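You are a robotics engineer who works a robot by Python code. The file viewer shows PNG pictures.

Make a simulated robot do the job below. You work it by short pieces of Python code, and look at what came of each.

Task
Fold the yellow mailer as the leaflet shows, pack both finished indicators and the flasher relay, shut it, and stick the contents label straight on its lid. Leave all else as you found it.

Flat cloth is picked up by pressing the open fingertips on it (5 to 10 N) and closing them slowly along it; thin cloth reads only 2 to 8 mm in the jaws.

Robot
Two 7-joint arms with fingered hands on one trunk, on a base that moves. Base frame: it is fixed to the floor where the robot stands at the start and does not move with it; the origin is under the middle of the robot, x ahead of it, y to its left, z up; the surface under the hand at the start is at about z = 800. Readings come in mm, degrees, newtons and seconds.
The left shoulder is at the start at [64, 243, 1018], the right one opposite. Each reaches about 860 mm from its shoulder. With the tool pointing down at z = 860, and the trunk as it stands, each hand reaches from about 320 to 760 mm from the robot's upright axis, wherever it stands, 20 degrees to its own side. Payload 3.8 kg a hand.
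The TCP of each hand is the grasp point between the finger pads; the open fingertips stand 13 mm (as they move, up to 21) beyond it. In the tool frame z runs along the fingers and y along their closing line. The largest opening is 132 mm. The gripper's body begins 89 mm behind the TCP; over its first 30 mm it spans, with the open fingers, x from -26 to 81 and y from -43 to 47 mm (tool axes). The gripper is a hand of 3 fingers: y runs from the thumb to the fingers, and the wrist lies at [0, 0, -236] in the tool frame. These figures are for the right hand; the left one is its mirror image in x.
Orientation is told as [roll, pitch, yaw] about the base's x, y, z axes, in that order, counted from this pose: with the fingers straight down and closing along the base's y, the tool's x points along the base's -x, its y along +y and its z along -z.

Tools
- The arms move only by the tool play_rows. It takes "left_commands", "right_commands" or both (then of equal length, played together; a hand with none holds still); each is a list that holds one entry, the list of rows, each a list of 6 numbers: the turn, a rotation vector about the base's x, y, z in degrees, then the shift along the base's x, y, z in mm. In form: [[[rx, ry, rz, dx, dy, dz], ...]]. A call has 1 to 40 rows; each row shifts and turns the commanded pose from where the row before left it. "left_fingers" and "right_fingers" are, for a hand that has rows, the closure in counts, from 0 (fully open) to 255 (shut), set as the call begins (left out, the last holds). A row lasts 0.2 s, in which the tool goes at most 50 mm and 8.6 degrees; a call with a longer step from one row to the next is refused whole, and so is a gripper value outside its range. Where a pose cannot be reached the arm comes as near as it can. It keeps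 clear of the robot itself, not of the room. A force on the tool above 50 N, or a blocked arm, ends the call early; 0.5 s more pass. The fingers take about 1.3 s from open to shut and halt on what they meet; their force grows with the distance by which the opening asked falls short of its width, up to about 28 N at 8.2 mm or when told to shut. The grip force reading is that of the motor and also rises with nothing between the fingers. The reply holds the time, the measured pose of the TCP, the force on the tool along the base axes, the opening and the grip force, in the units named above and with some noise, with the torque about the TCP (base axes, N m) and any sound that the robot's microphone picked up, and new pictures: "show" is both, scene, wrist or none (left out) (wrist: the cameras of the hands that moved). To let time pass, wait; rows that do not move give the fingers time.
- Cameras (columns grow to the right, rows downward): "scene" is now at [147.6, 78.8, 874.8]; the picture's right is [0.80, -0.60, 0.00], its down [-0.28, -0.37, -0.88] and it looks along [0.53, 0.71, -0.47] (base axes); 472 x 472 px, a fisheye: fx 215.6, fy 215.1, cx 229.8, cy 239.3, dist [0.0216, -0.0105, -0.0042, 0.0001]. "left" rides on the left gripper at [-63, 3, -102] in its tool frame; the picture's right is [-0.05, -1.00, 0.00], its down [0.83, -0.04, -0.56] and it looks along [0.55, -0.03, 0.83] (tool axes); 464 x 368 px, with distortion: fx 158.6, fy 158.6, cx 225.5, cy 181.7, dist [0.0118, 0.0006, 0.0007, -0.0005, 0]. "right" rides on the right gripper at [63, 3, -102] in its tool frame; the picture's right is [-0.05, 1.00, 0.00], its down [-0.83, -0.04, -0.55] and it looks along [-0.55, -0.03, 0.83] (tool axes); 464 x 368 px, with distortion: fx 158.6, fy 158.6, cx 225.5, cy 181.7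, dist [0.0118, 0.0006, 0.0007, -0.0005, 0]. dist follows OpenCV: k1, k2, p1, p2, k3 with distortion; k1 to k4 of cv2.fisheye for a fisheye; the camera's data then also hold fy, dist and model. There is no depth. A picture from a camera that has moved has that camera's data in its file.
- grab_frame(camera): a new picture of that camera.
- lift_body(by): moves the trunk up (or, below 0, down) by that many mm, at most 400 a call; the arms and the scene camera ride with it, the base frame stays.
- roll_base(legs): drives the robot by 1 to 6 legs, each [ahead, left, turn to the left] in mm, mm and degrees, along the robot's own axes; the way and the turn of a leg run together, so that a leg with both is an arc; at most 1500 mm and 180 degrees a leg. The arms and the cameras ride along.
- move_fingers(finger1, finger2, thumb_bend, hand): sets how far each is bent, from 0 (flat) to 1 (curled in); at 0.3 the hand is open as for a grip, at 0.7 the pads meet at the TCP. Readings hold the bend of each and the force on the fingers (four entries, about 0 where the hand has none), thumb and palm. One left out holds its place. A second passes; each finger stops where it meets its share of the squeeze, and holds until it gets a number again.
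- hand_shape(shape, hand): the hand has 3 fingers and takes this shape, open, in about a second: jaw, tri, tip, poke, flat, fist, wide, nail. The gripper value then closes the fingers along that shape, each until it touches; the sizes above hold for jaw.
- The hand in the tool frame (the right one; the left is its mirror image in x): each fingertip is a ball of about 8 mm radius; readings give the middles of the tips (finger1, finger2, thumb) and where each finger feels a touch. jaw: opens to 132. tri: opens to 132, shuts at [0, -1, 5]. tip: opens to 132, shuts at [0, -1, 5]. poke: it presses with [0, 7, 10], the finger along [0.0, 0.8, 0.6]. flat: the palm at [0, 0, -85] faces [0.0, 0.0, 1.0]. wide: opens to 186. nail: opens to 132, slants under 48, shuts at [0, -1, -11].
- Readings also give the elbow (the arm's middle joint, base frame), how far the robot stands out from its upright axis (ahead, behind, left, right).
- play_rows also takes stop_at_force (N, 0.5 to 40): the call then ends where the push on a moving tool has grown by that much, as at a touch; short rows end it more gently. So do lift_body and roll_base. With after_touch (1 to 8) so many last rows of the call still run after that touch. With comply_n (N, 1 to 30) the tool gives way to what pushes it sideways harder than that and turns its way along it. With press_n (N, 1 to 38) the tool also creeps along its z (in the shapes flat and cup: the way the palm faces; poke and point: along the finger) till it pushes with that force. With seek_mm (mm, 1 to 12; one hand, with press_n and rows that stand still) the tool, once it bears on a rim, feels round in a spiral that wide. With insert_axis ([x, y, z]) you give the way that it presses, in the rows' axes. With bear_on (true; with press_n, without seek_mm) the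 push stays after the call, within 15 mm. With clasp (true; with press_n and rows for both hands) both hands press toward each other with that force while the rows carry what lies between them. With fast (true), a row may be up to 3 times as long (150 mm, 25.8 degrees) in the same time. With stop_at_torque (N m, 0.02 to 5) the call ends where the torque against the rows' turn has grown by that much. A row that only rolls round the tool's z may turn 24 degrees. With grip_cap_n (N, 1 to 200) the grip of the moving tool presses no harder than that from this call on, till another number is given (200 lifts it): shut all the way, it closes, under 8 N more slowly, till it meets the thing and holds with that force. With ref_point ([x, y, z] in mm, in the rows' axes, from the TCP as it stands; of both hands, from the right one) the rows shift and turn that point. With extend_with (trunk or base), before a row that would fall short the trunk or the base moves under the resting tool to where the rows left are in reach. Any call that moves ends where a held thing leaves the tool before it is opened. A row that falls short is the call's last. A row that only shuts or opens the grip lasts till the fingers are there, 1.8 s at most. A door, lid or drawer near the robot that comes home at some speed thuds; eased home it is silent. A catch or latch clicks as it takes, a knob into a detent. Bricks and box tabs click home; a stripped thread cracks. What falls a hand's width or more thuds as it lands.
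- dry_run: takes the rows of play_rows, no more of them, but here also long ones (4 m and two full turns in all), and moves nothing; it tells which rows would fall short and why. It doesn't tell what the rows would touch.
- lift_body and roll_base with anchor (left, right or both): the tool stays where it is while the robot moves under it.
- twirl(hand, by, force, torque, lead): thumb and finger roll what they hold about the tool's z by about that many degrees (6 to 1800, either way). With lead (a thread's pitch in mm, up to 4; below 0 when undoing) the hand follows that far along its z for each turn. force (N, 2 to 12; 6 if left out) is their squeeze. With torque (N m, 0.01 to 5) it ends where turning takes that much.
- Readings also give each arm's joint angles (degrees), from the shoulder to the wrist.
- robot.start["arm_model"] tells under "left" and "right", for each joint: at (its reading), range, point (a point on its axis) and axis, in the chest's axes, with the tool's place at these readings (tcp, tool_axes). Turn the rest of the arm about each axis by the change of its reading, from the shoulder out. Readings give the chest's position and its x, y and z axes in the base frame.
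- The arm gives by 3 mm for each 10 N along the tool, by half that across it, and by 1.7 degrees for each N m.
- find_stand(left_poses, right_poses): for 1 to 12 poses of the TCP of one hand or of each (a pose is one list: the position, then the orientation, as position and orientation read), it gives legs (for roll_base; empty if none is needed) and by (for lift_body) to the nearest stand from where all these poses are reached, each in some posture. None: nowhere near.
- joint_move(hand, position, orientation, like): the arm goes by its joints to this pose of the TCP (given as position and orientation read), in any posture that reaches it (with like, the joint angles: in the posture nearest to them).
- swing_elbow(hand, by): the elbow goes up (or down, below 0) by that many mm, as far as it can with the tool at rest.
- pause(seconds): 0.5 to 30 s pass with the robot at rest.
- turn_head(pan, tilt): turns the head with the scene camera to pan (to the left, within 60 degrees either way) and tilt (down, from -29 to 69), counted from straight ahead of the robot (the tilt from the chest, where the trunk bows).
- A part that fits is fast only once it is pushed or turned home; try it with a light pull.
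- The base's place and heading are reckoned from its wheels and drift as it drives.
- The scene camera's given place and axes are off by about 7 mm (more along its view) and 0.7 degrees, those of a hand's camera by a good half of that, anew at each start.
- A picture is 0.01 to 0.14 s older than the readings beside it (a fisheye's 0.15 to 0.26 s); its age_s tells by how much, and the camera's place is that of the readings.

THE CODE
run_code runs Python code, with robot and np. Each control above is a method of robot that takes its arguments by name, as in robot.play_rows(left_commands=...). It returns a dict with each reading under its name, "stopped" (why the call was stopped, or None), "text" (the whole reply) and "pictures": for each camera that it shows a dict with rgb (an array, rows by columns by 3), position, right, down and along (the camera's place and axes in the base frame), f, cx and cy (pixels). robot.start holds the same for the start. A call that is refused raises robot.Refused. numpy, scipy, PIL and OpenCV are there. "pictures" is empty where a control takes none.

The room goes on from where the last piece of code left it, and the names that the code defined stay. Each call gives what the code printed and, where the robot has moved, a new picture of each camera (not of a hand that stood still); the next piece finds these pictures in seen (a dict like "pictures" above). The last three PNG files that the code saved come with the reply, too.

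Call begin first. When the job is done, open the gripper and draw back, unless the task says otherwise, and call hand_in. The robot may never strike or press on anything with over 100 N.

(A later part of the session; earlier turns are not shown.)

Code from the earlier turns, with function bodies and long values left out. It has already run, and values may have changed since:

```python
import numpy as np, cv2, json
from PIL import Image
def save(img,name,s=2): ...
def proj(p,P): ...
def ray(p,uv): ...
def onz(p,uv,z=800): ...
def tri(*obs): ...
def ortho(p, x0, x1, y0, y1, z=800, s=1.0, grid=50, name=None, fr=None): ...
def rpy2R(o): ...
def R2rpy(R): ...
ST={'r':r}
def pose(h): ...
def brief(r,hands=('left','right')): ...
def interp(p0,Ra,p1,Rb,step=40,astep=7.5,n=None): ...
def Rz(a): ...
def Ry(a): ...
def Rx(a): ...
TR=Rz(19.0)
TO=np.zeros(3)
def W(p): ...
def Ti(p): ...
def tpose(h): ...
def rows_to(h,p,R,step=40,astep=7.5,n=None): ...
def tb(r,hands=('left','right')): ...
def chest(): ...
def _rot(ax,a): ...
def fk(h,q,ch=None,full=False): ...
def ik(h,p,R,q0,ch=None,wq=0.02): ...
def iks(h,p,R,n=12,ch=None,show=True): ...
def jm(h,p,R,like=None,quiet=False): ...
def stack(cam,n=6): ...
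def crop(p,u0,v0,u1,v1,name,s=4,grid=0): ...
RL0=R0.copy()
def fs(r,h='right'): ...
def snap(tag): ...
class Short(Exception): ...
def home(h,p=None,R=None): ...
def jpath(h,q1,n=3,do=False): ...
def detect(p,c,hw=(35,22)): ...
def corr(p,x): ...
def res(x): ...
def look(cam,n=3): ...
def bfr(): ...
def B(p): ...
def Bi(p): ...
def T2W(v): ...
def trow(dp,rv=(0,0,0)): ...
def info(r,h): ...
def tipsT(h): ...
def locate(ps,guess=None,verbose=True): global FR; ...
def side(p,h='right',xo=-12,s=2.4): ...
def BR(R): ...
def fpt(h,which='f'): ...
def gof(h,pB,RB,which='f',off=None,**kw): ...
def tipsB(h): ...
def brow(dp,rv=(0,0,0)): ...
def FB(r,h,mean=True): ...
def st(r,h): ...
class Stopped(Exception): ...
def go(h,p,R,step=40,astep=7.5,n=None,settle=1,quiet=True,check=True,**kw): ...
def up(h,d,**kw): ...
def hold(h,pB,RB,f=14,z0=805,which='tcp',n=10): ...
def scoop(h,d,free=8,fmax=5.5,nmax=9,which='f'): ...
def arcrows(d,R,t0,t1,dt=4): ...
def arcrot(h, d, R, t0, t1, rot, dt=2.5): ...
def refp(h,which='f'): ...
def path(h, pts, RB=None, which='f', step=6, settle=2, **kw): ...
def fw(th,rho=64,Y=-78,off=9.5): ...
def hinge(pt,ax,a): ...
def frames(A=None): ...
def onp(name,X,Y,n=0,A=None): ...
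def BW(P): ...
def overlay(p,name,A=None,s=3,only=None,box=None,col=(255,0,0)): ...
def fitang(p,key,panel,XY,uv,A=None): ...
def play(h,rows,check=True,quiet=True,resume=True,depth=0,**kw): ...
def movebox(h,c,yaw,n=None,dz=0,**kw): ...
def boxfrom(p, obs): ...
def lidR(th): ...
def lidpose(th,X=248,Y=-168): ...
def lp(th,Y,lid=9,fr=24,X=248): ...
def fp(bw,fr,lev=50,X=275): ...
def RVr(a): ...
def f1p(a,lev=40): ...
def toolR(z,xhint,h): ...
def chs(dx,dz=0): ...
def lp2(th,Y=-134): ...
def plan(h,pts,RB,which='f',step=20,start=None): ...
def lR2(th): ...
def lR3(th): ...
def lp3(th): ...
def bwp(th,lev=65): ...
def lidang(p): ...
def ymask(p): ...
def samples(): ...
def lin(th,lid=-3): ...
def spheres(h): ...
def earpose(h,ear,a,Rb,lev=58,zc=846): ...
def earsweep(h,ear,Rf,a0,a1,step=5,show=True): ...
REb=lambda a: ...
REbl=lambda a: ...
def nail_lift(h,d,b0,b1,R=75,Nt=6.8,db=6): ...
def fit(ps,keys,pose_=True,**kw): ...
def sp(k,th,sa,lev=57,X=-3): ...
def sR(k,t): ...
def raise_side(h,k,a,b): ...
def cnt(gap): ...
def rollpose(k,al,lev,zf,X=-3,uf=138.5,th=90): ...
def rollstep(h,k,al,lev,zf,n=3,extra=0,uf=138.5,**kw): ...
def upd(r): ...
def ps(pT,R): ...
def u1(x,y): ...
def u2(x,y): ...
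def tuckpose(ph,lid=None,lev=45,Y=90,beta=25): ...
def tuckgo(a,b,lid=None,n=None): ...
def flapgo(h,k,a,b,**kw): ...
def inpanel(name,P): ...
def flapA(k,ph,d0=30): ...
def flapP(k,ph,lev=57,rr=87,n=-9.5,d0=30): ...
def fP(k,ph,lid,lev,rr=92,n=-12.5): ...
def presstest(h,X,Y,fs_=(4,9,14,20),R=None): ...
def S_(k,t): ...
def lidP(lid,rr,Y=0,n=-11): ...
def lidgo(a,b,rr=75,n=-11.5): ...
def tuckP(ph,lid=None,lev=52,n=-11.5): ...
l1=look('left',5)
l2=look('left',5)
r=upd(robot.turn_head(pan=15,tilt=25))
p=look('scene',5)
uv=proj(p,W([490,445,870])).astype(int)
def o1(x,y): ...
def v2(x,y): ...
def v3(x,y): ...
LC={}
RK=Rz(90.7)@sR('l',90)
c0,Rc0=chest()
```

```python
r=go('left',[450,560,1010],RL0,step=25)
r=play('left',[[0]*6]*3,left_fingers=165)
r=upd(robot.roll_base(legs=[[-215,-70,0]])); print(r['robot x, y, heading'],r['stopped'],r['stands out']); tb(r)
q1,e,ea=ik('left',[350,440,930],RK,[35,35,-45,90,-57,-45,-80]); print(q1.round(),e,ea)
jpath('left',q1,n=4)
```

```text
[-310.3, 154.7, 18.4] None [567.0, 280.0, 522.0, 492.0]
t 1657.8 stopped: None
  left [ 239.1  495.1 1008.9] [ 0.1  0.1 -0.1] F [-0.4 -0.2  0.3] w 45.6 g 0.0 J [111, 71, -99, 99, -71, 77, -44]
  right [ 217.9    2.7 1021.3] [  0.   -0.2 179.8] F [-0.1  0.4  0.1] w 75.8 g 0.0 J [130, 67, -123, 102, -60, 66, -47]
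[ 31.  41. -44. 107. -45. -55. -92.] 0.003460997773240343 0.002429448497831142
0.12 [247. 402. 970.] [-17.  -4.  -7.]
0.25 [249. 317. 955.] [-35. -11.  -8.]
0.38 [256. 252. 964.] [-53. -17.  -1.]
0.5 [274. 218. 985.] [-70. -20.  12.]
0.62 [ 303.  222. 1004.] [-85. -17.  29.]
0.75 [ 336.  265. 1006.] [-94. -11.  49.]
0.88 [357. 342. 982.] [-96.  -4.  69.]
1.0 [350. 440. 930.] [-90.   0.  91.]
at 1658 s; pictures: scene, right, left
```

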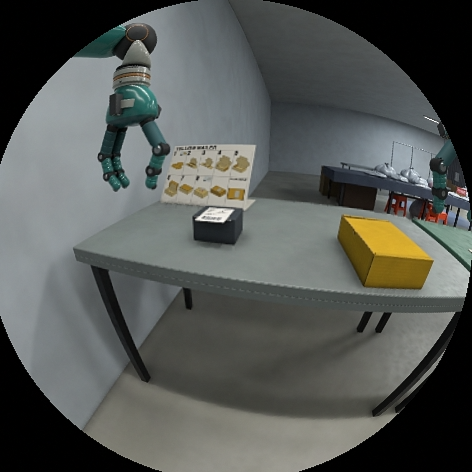

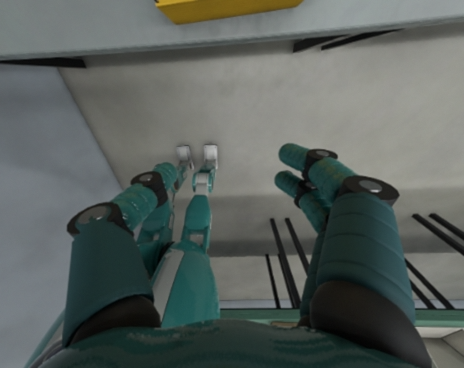

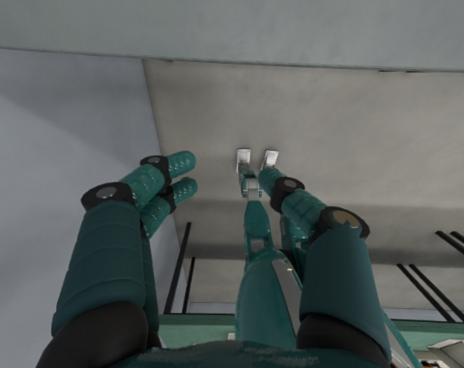

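```python
h='left'
r=jpath('left',q1,n=3,do=True)
r=go(h,[385,440,876],RK,step=20,settle=2); tb(r,(h,)); print(tipsT(h).round(1))
r=upd(robot.turn_head(pan=15,tilt=28))
l=look('left',5); p=look('scene',5)
im=cv2.resize(l['rgb'],None,fx=2.5,fy=2.5,interpolation=cv2.INTER_CUBIC)
for n in LC:
    u=(proj(l,W(LC[n]))+.5)*2.5-.5; cv2.drawMarker(im,(int(u[0]),int(u[1])),(255,0,0),cv2.MARKER_CROSS,12,1); cv2.putText(im,n,(int(u[0])+6,int(u[1])),0,0.4,(255,0,0),1)
Image.fromarray(im).save('a.png')
```

```text
t 1663.0 stopped: None
  left [350.8 440.9 927.8] [-89.8  -0.1  90.6] F [-0.5  0.2 -0.4] w 45.6 g 0.0 J [38, 46, -54, 107, -44, -60, -84]
t 1664.2 stopped: None
  left [385.3 438.1 877.8] [-89.9  -0.1  90.6] F [-0.  -0.1 -0.2] w 45.6 g 0.2 J [39, 40, -55, 91, -51, -54, -76]
  > left joints allow a turn about the tool's z of: [150.0, -290.0]
[[390.4 450.6 846.5]
 [389.3 426.5 846.4]
 [388.7 437.8 909.5]]
at 1665 s; pictures: scene, left, a.png
```

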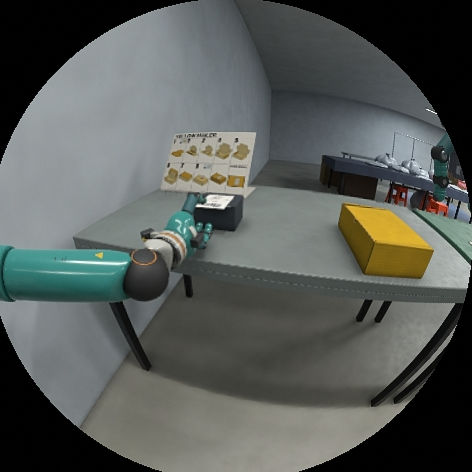

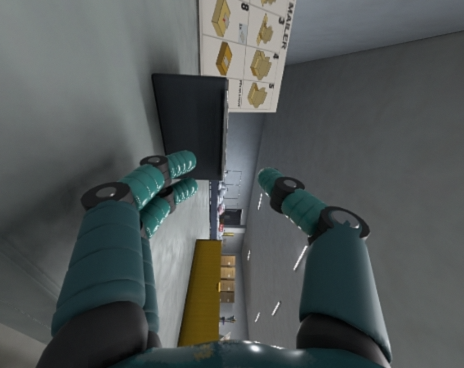

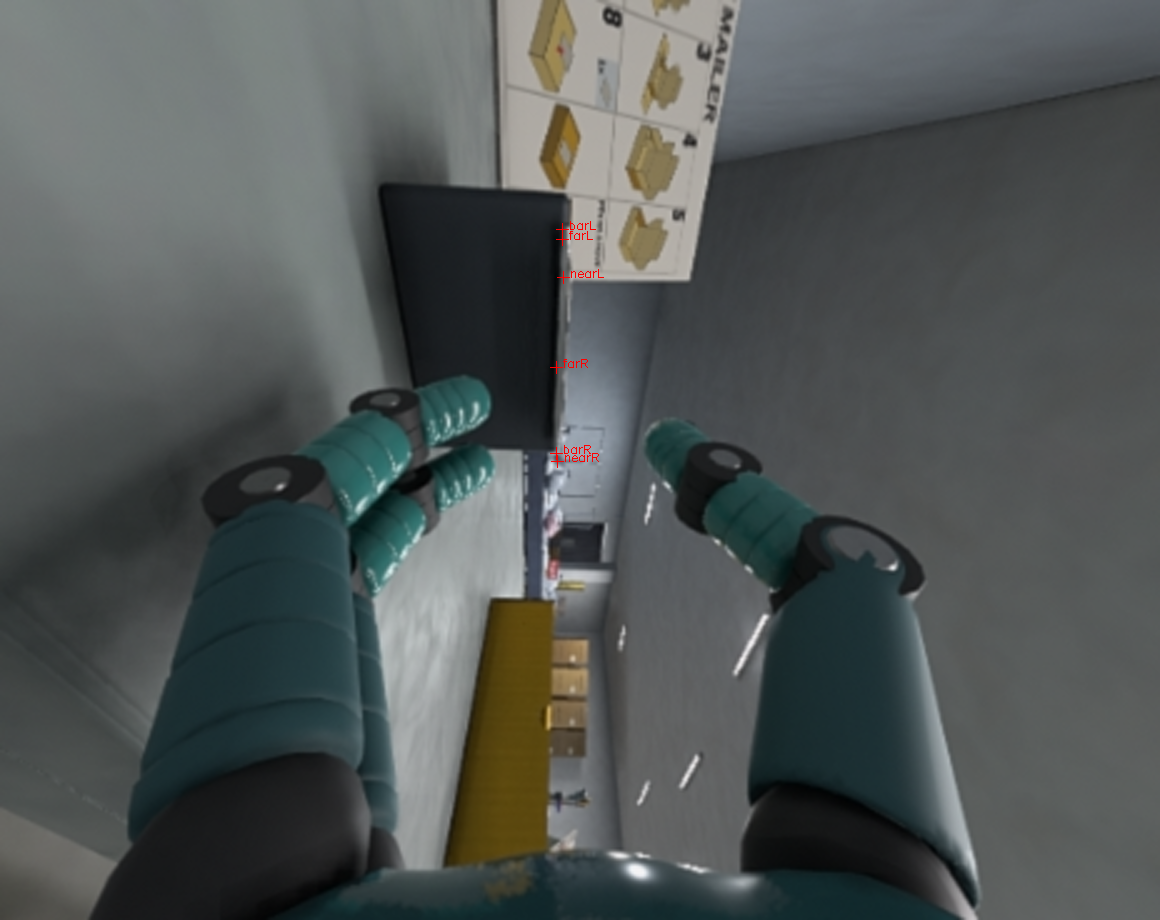

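```python
la=l
r=go(h,[405,440,945],RK,step=20,settle=2)
lb=look('left',5)
_=ortho(lb,410,570,370,510,z=877.5,s=6,name='a.png',fr=(TO,TR),grid=20)
Image.fromarray(cv2.resize(la['rgb'][60:200,190:260],None,fx=7,fy=7,interpolation=cv2.INTER_LANCZOS4)).save('b.png')
Image.fromarray(cv2.resize(lb['rgb'][60:230,110:230],None,fx=6,fy=6,interpolation=cv2.INTER_LANCZOS4)).save('c.png')
print(Ti(la['position']),Ti(lb['position']))
```

```text
[287.29430546 501.37509353 873.68166761] [305.41447142 504.86863978 938.60214294]
at 1667 s; pictures: scene, left, a.png, b.png, c.png
```

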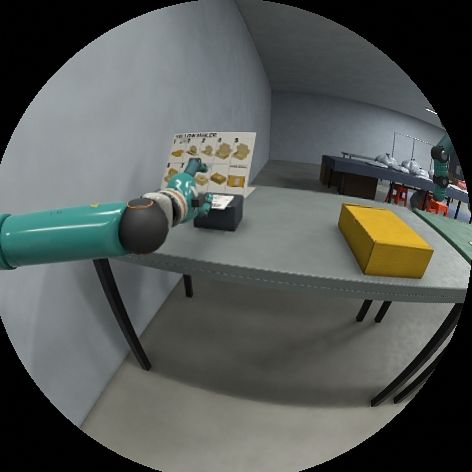

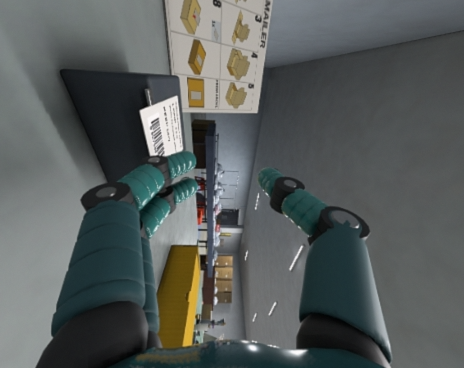

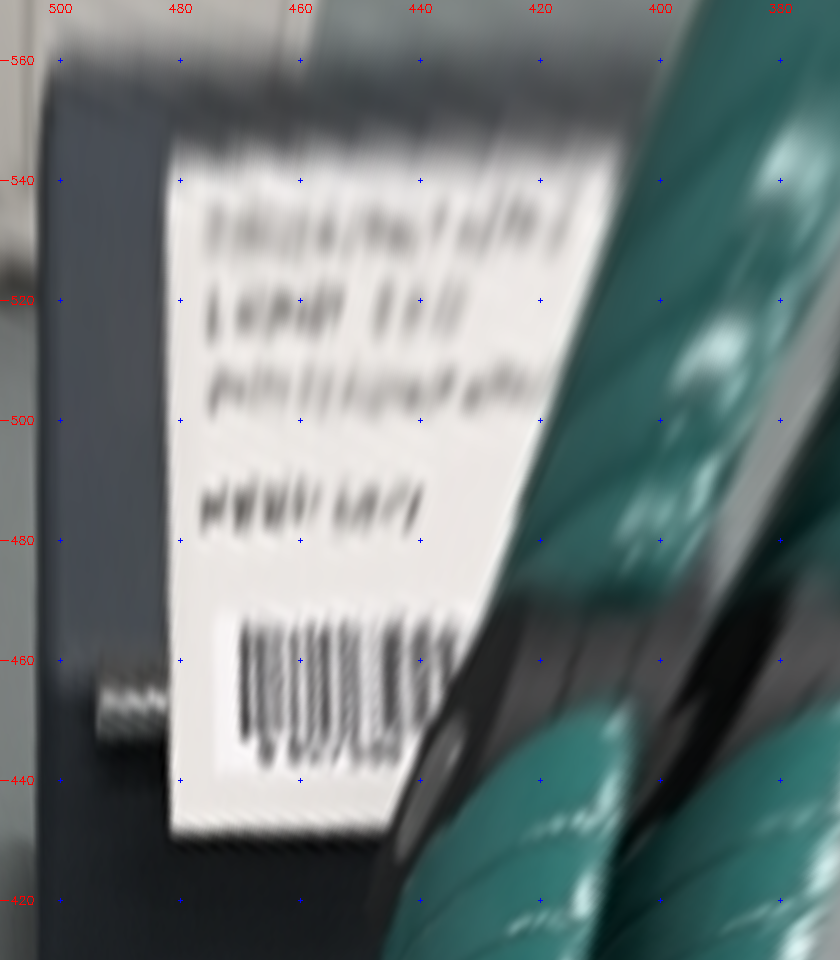

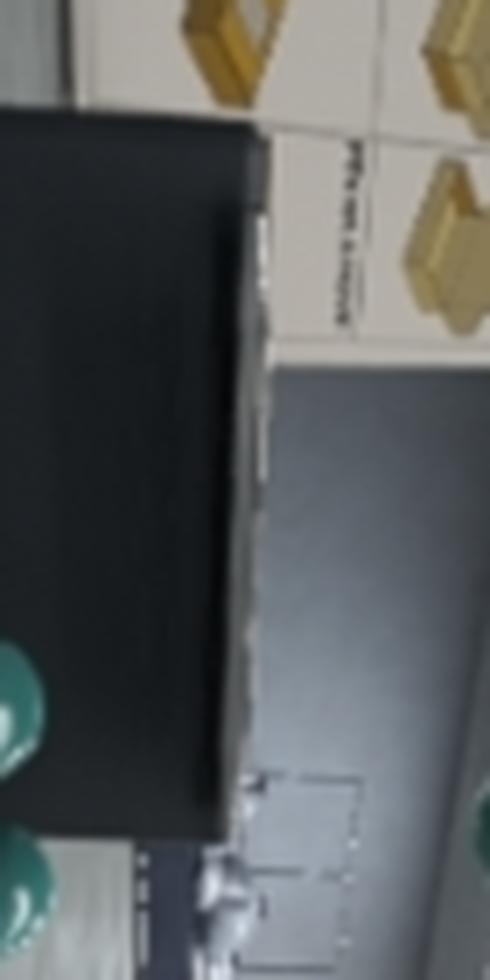

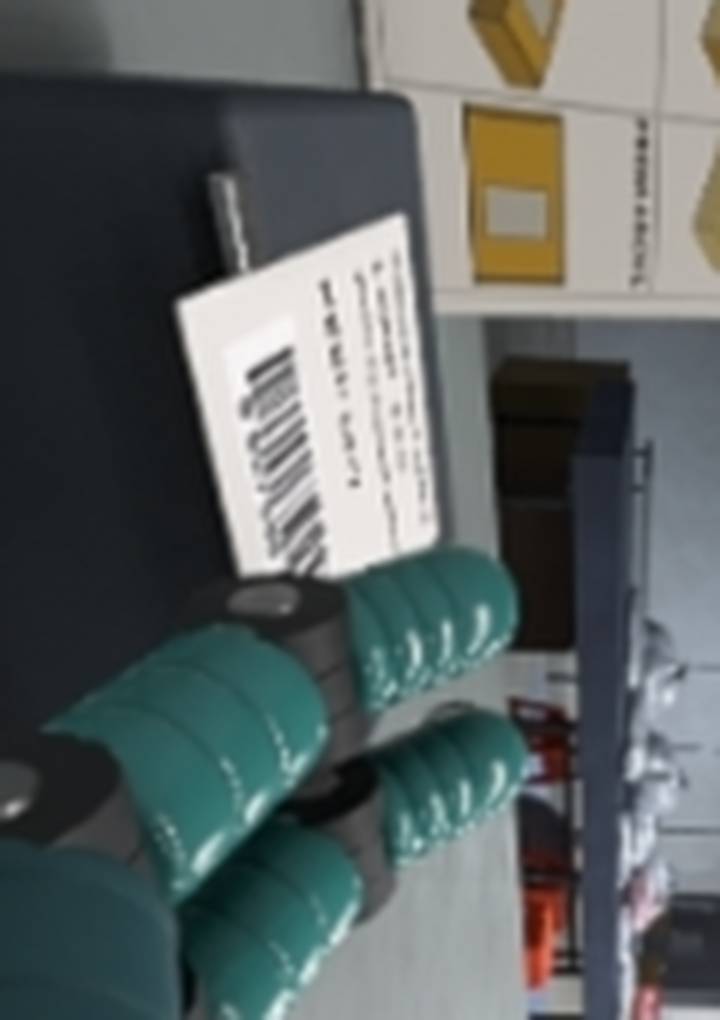

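```python
pl=look('left'); psn=look('scene')
Image.fromarray(pl['rgb']).resize((928,736),Image.BICUBIC).save('a.png')
Image.fromarray(psn['rgb']).resize((944,944),Image.BICUBIC).save('b.png')
ortho(pl,380,620,340,560,z=877.5,s=3.5,grid=20,name='c.png',fr=(TO,TR))
print(tpose('left')); print(tipsT('left'))
print(ST['r']['left_joint angles'])
```

```text
(array([404.12534417, 442.32833529, 943.1       ]), array([[ 0.01047177,  0.00874433,  0.99990694],
       [-0.99994365, -0.00165378,  0.01048662],
       [ 0.00174533, -0.9999604 ,  0.00872652]]))
[[409.56869862 454.73145213 911.82584797]
 [408.42207296 430.61796361 911.75569722]
 [407.15098323 442.11538297 974.8280658 ]]
[43.4, 43.6, -51.7, 97.6, -41.0, -54.5, -83.9]
at 1667 s; pictures: a.png, b.png, c.png
```

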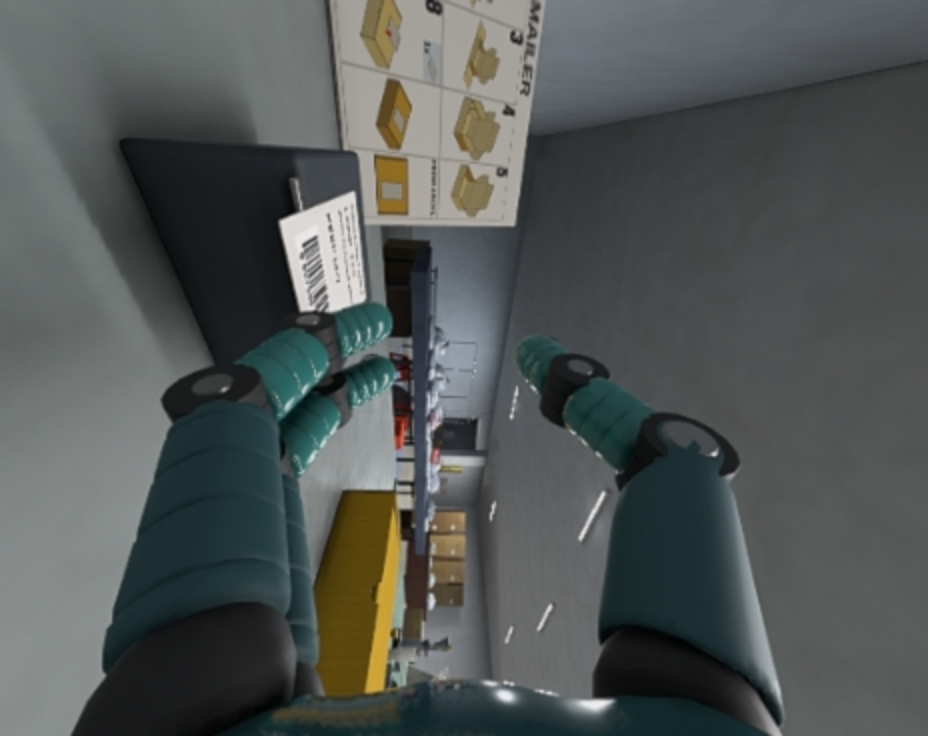

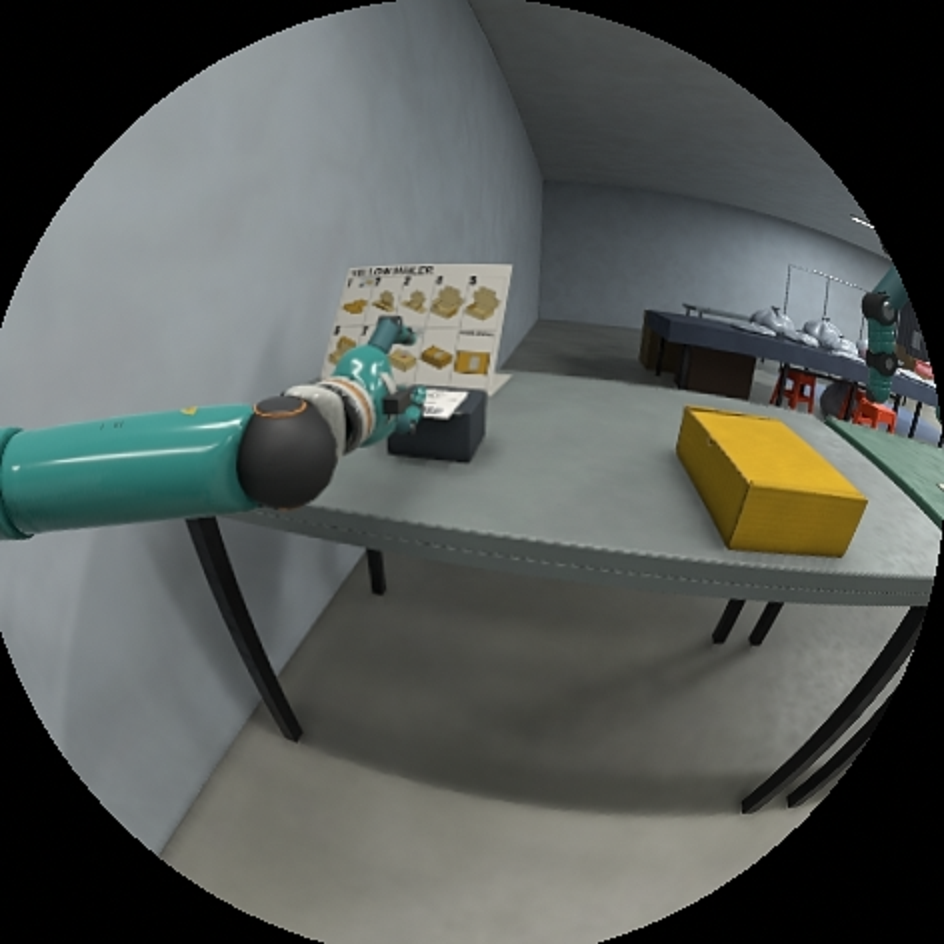

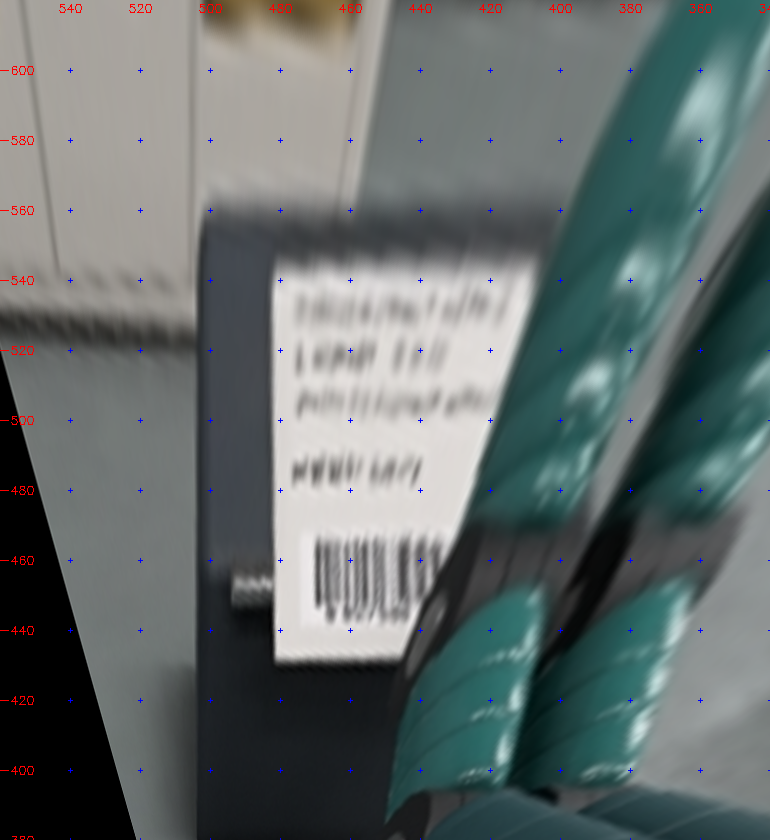

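```python
r=go('left',[385,443.5,940],RK,step=20)
r=go('left',[385,443.5,878],RK,step=12,settle=2,stop_at_force=6)
tb(r,('left',)); print(tipsT('left'))
pl=look('left'); psn=look('scene')
Image.fromarray(pl['rgb']).resize((928,736),Image.BICUBIC).save('a.png')
Image.fromarray(psn['rgb'][130:290,130:290]).resize((944,944),Image.BICUBIC).save('b.png')
```

```text
t 1670.2 stopped: None
  left [382.9 444.2 878.2] [-89.9  -0.1  90.5] F [-0.4 -0.4  0.5] w 45.6 g 0.1 J [38, 40, -54, 92, -51, -53, -76]
  > left joints allow a turn about the tool's z of: [150.0, -290.0]
[[388.02918976 456.74537692 846.91248719]
 [386.83937837 432.63428288 846.77286854]
 [386.25100687 443.9194289  909.89362026]]
at 1670 s; pictures: scene, left, a.png, b.png
```

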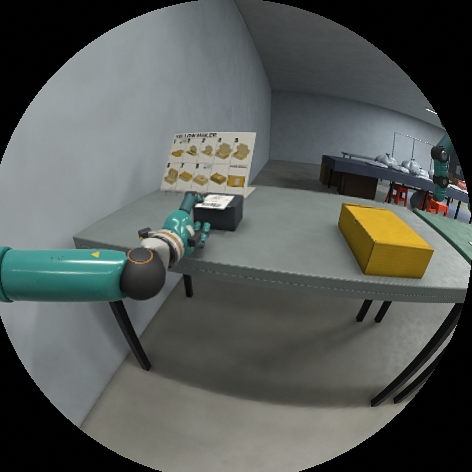

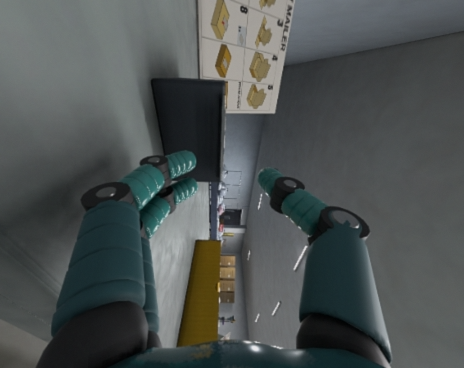

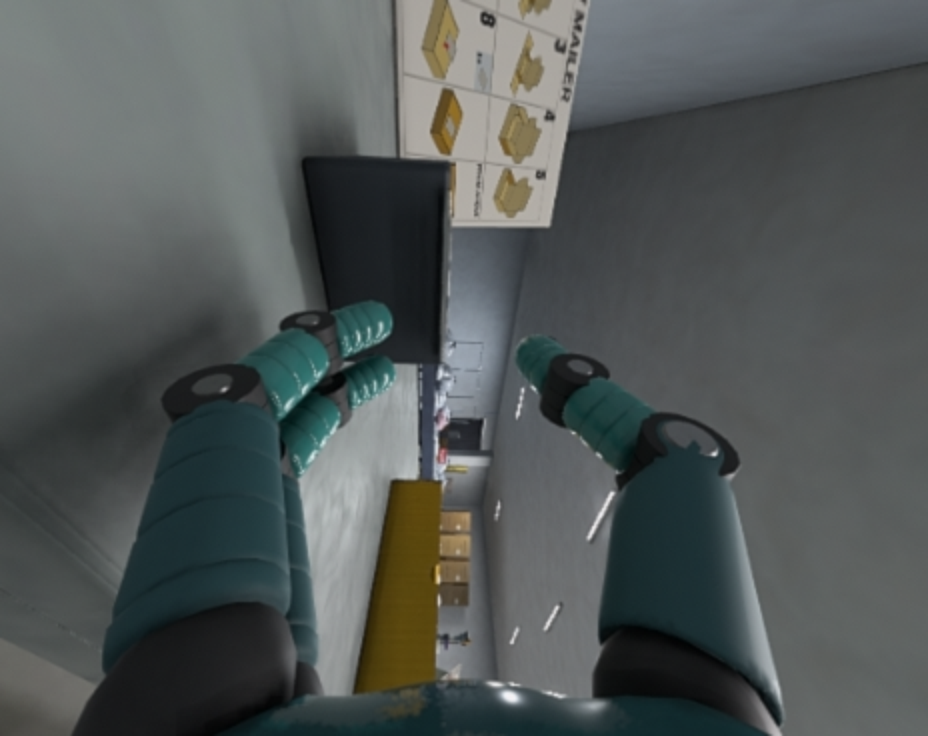

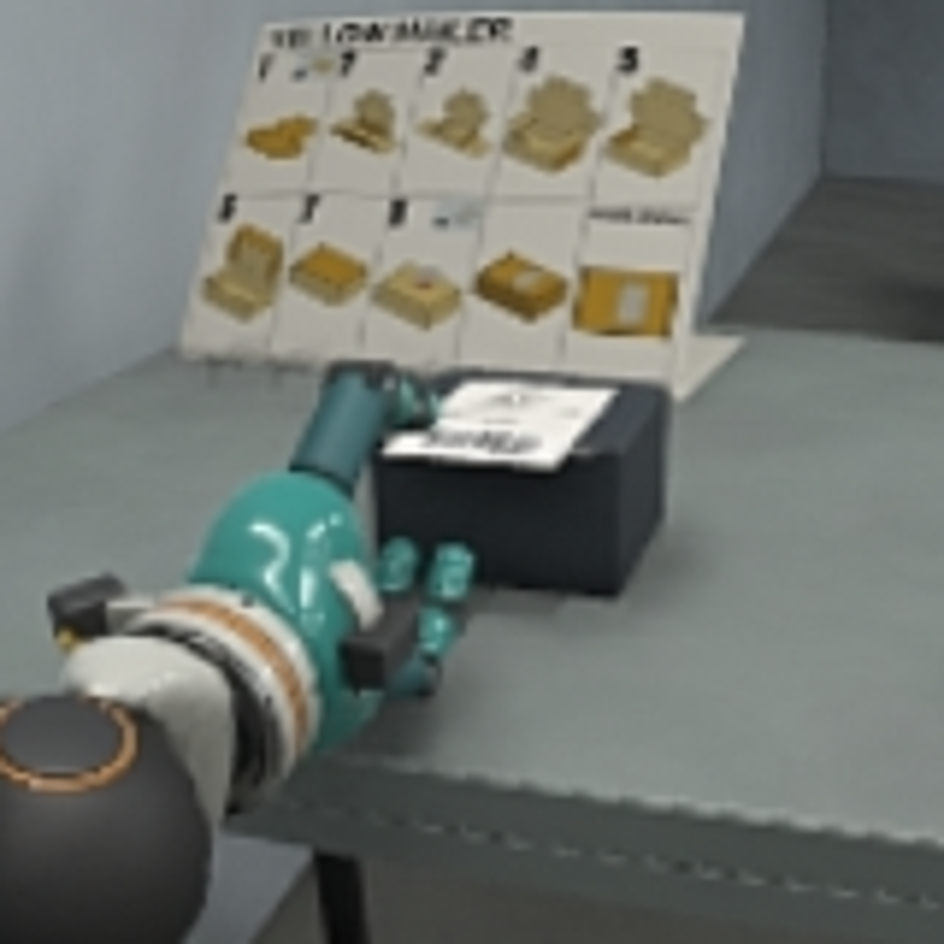

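```python
r=go('left',[420,443.5,877.5],RK,step=8,settle=2,stop_at_force=3)
tb(r,('left',)); print(tipsT('left'))
r=go('left',[436.5,443.5,877.5],RK,step=4,settle=3,stop_at_force=2.5)
tb(r,('left',)); print(tipsT('left'))
pl=look('left'); psn=look('scene')
Image.fromarray(pl['rgb'][90:270,140:320]).resize((900,900),Image.BICUBIC).save('a.png')
Image.fromarray(psn['rgb'][170:250,170:250]).resize((880,880),Image.BICUBIC).save('b.png')
```

```text
t 1672.3 stopped: None
  left [421.8 442.8 878. ] [-89.9  -0.1  90.5] F [ 0.1  0.6 -0.1] w 45.6 g 0.0 J [43, 38, -54, 84, -51, -50, -73]
  > left joints allow a turn about the tool's z of: [150.0, -350.0]
[[426.97595277 455.28604466 846.71248719]
 [425.78614138 431.17495063 846.57286854]
 [425.19776989 442.46009664 909.69362026]]
t 1673.9 stopped: None
  left [436.  443.5 878.5] [-89.9  -0.1  90.5] F [-0.  -0.4  0.1] w 45.6 g 0.0 J [45, 37, -54, 80, -51, -48, -72]
  > left joints allow a turn about the tool's z of: [150.0, -360.0]
[[441.18230919 455.99979347 847.21248719]
 [439.9924978  431.88869944 847.07286854]
 [439.4041263  443.17384545 910.19362026]]
at 1674 s; pictures: scene, left, a.png, b.png
```

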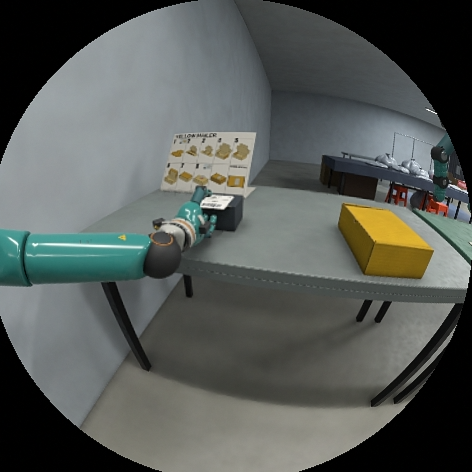

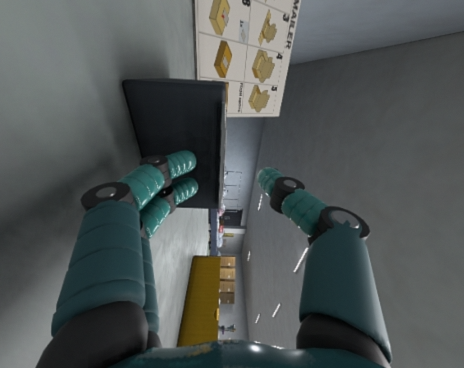

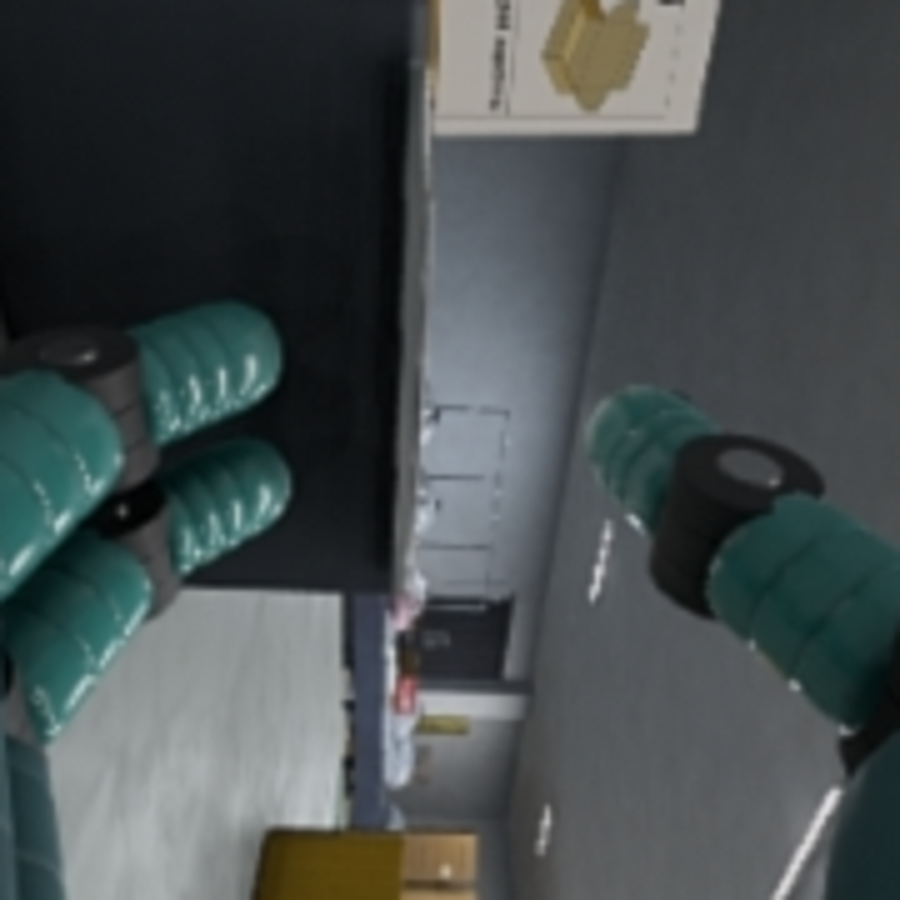

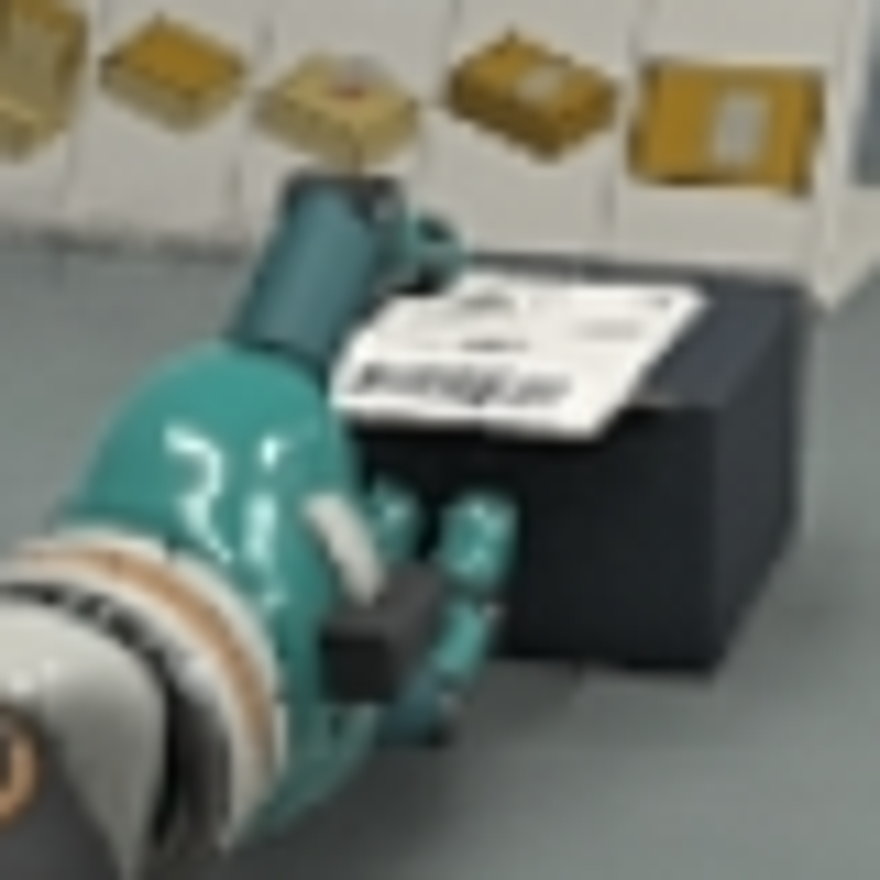

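```python
r=play('left',[[0]*6]*4,left_fingers=222,grip_cap_n=16)
tb(r,('left',)); print(tipsT('left'), r['left_finger forces'])
pl=look('left'); psn=look('scene')
Image.fromarray(pl['rgb'][90:270,140:320]).resize((900,900),Image.BICUBIC).save('a.png')
Image.fromarray(psn['rgb'][170:250,170:250]).resize((880,880),Image.BICUBIC).save('b.png')
for P in ([431.5,481.5,877.5],[431.5,405.5,877.5],[545,481.5,877.5],[441,443.5,877.5]):
    print(P,(proj(pl,W(P))-[140,90])*5,(proj(psn,W(P))-[170,170])*11)
```

```text
t 1675.7 stopped: None
  left [436.  443.6 878.5] [-89.9  -0.1  90.5] F [-0.9 -0.1 -0.6] w 15.4 g 0.1 J [45, 37, -54, 80, -51, -48, -72]
  > left joints allow a turn about the tool's z of: [150.0, -360.0]
[[442.34421689 456.21298026 861.31052438]
 [440.96088928 431.59808408 862.37037847]
 [439.91413844 443.6310924  895.79314053]] [0.0, 0.0, 0.0, 0.0, 0.0, 0.0]
[431.5, 481.5, 877.5] [428.45701992 200.42403462] [254.31134488 395.25673051]
[431.5, 405.5, 877.5] [405.35144877 654.53652148] [574.21638488 423.04349368]
[545, 481.5, 877.5] [429.40143164  69.23474541] [423.63709011 263.2498757 ]
[441, 443.5, 877.5] [415.86889345 434.28200434] [425.02933867 394.99044991]
at 1676 s; pictures: scene, left, a.png, b.png
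```

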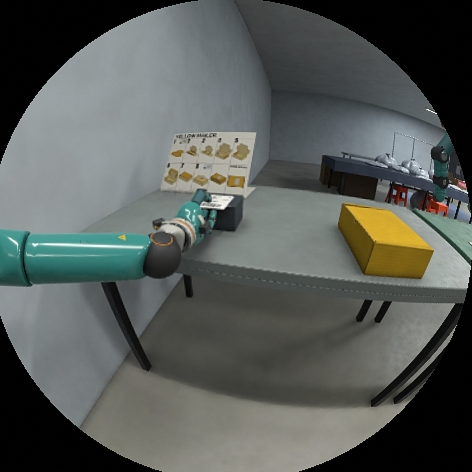

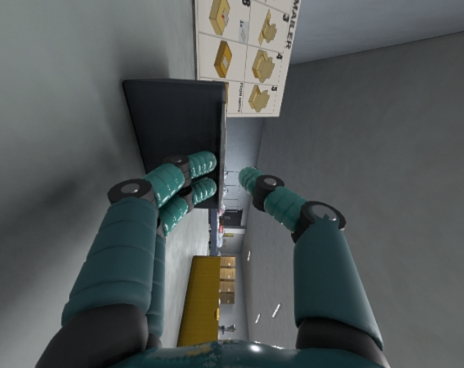

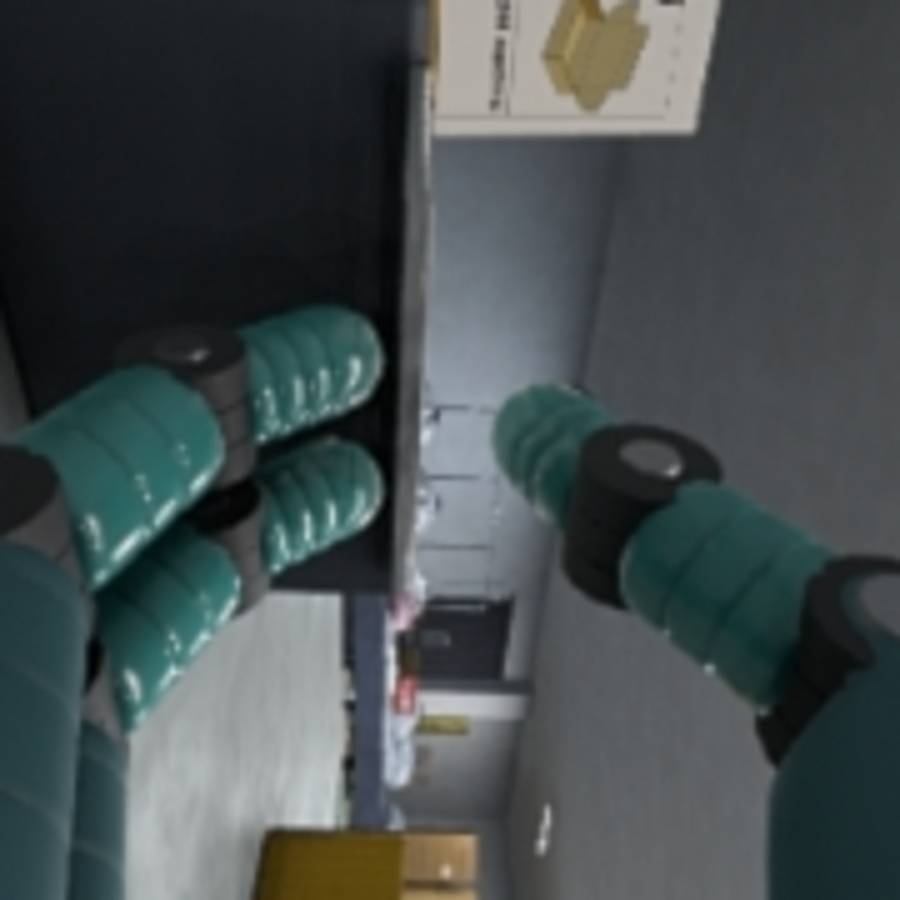

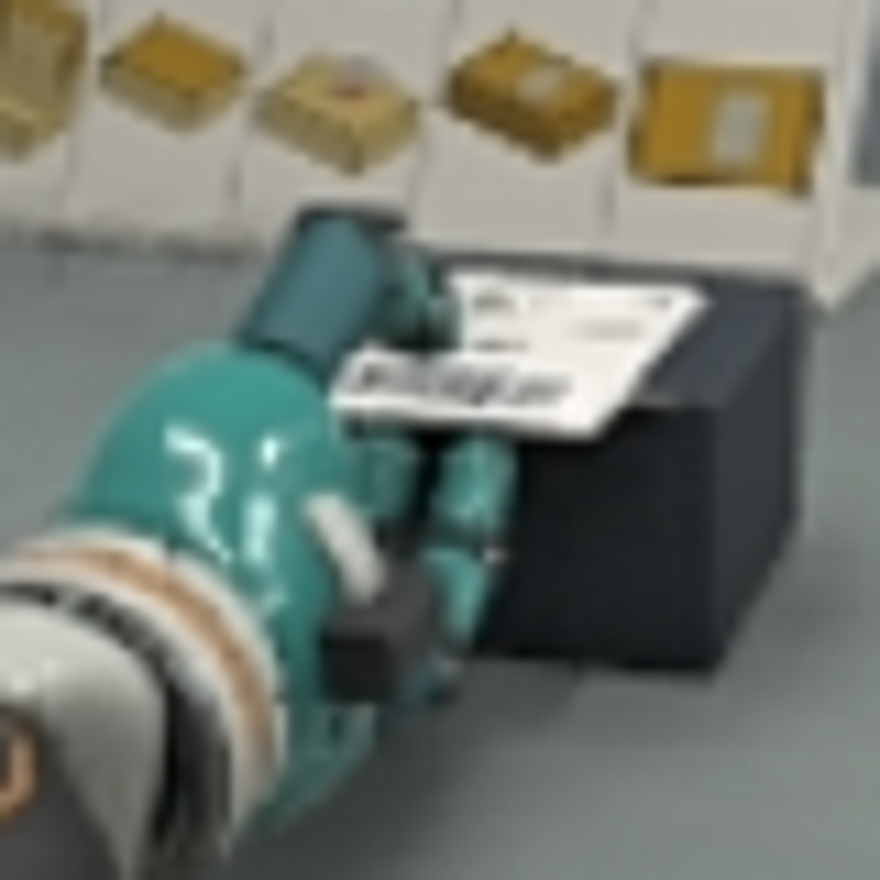

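```python
r=play('left',[list(np.r_[0,0,0,TR@np.array([0.5,0,-1.8])]),[0]*6,[0]*6])
r=play('left',[[0]*6]*5,left_fingers=255,grip_cap_n=16)
tb(r,('left',)); print(tipsT('left'), r['left_finger forces'], r.get('left_touch'))
pl=look('left'); psn=look('scene')
Image.fromarray(pl['rgb'][90:270,140:320]).resize((900,900),Image.BICUBIC).save('a.png')
Image.fromarray(psn['rgb'][170:250,170:250]).resize((880,880),Image.BICUBIC).save('b.png')
```

```text
t 1678.0 stopped: None
  left [436.4 445.2 877.6] [-89.9  -0.1  90.5] F [ 0.1  0.6 -0.3] w 0.1 g 16.1 J [44, 37, -54, 80, -52, -48, -72]
  > left joints allow a turn about the tool's z of: [150.0, -360.0]
[[440.89717205 456.92260898 871.51241043]
 [440.10663302 432.71656776 870.47192185]
 [439.72166694 444.99149045 883.1938743 ]] [6.6, 6.4, 0.0, 0.1, 13.1, 0.1] [[-10.4, 1.9, 3.4], [11.9, 1.0, 3.6], [0.0, 0.3, 4.0]]
at 1678 s; pictures: scene, left, a.png, b.png
```

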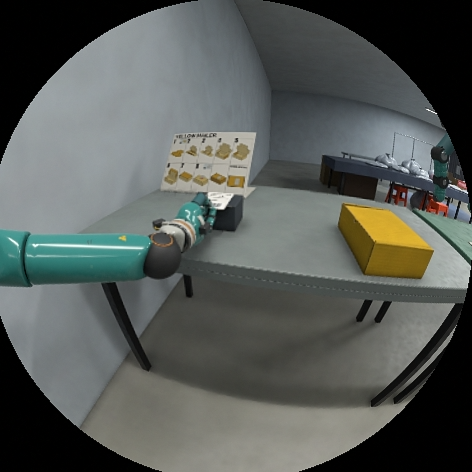

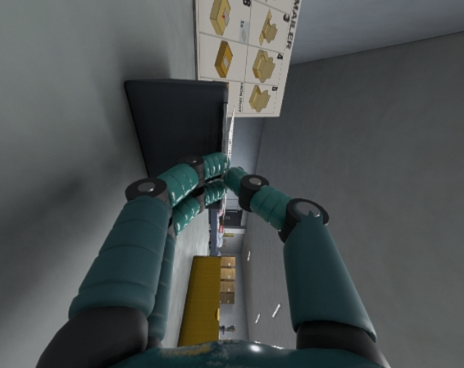

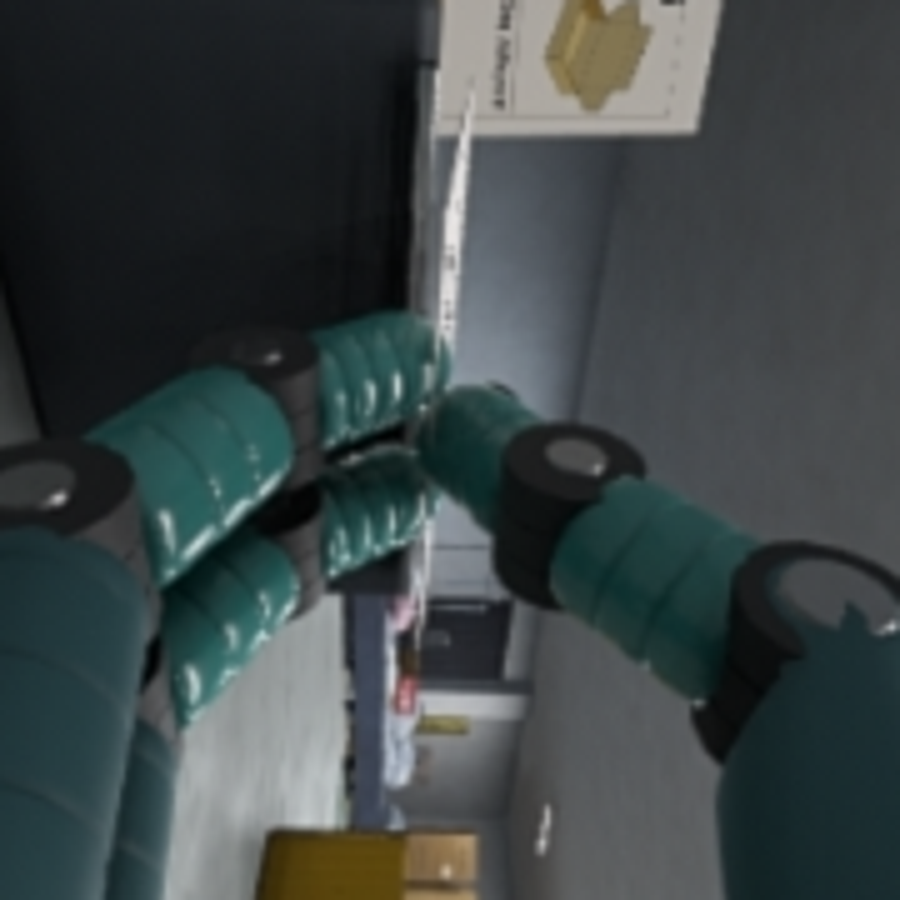

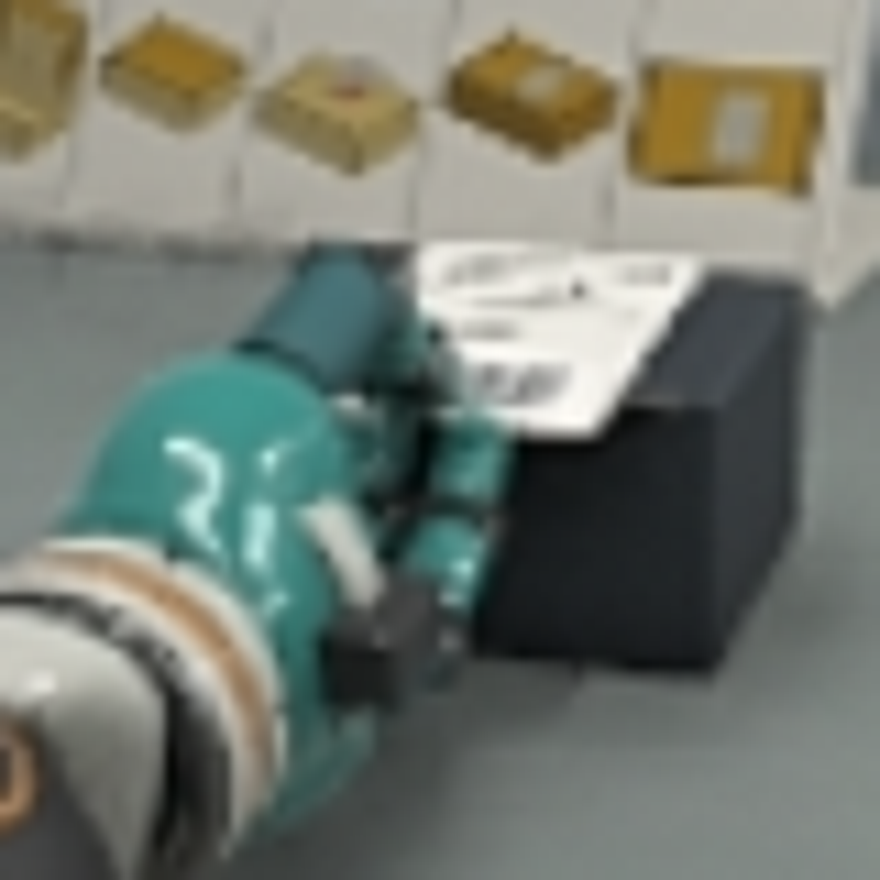

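```python
def trw(d): return list(np.r_[0,0,0,TR@np.array(d,float)])
r=play('left',[trw([-1,0,3])]*5+[[0]*6]*2,stop_at_force=5)
tb(r,('left',)); print(tipsT('left'), r['left_finger forces'], r.get('left_touch'))
r=play('left',[trw([-2,0,5])]*6+[[0]*6]*2,stop_at_force=5)
tb(r,('left',)); print(tipsT('left'), r['left_finger forces'], r.get('left_touch'))
pl=look('left'); psn=look('scene')
Image.fromarray(pl['rgb'][60:270,120:330]).resize((900,900),Image.BICUBIC).save('a.png')
Image.fromarray(psn['rgb'][160:250,160:250]).resize((900,900),Image.BICUBIC).save('b.png')
```

```text
t 1679.6 stopped: None
  left [432.6 444.5 891.9] [-89.9  -0.1  90.7] F [-0.2 -0.2  0.7] w 0.1 g 15.9 J [44, 38, -54, 83, -49, -49, -75]
  > left joints allow a turn about the tool's z of: [150.0, -330.0]
[[437.02278605 456.24864631 885.81241043]
 [436.31674669 432.03999306 884.77192185]
 [435.88893548 444.31349718 897.4938743 ]] [6.6, 6.5, 0.1, 0.0, 13.2, 0.0] [[-10.9, 0.7, 4.6], [12.3, 0.8, 4.4], [-0.6, 0.5, 3.7]]
t 1681.5 stopped: None
  left [419.8 444.  921.7] [-89.9  -0.1  90.6] F [-0.7 -0.6 -0.3] w 0.1 g 15.6 J [44, 42, -53, 91, -43, -52, -80]
  > left joints allow a turn about the tool's z of: [150.0, -260.0]
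[[424.29402997 455.76574436 915.61241043]
 [423.54573963 431.55836026 914.57192185]
 [423.13935037 443.83259235 927.2938743 ]] [6.6, 6.5, 0.1, 0.0, 13.1, 0.1] [[-11.4, 1.1, 4.6], [12.2, 0.7, 3.6], [0.5, 0.6, 4.2]]
at 1682 s; pictures: scene, left, a.png, b.png
```

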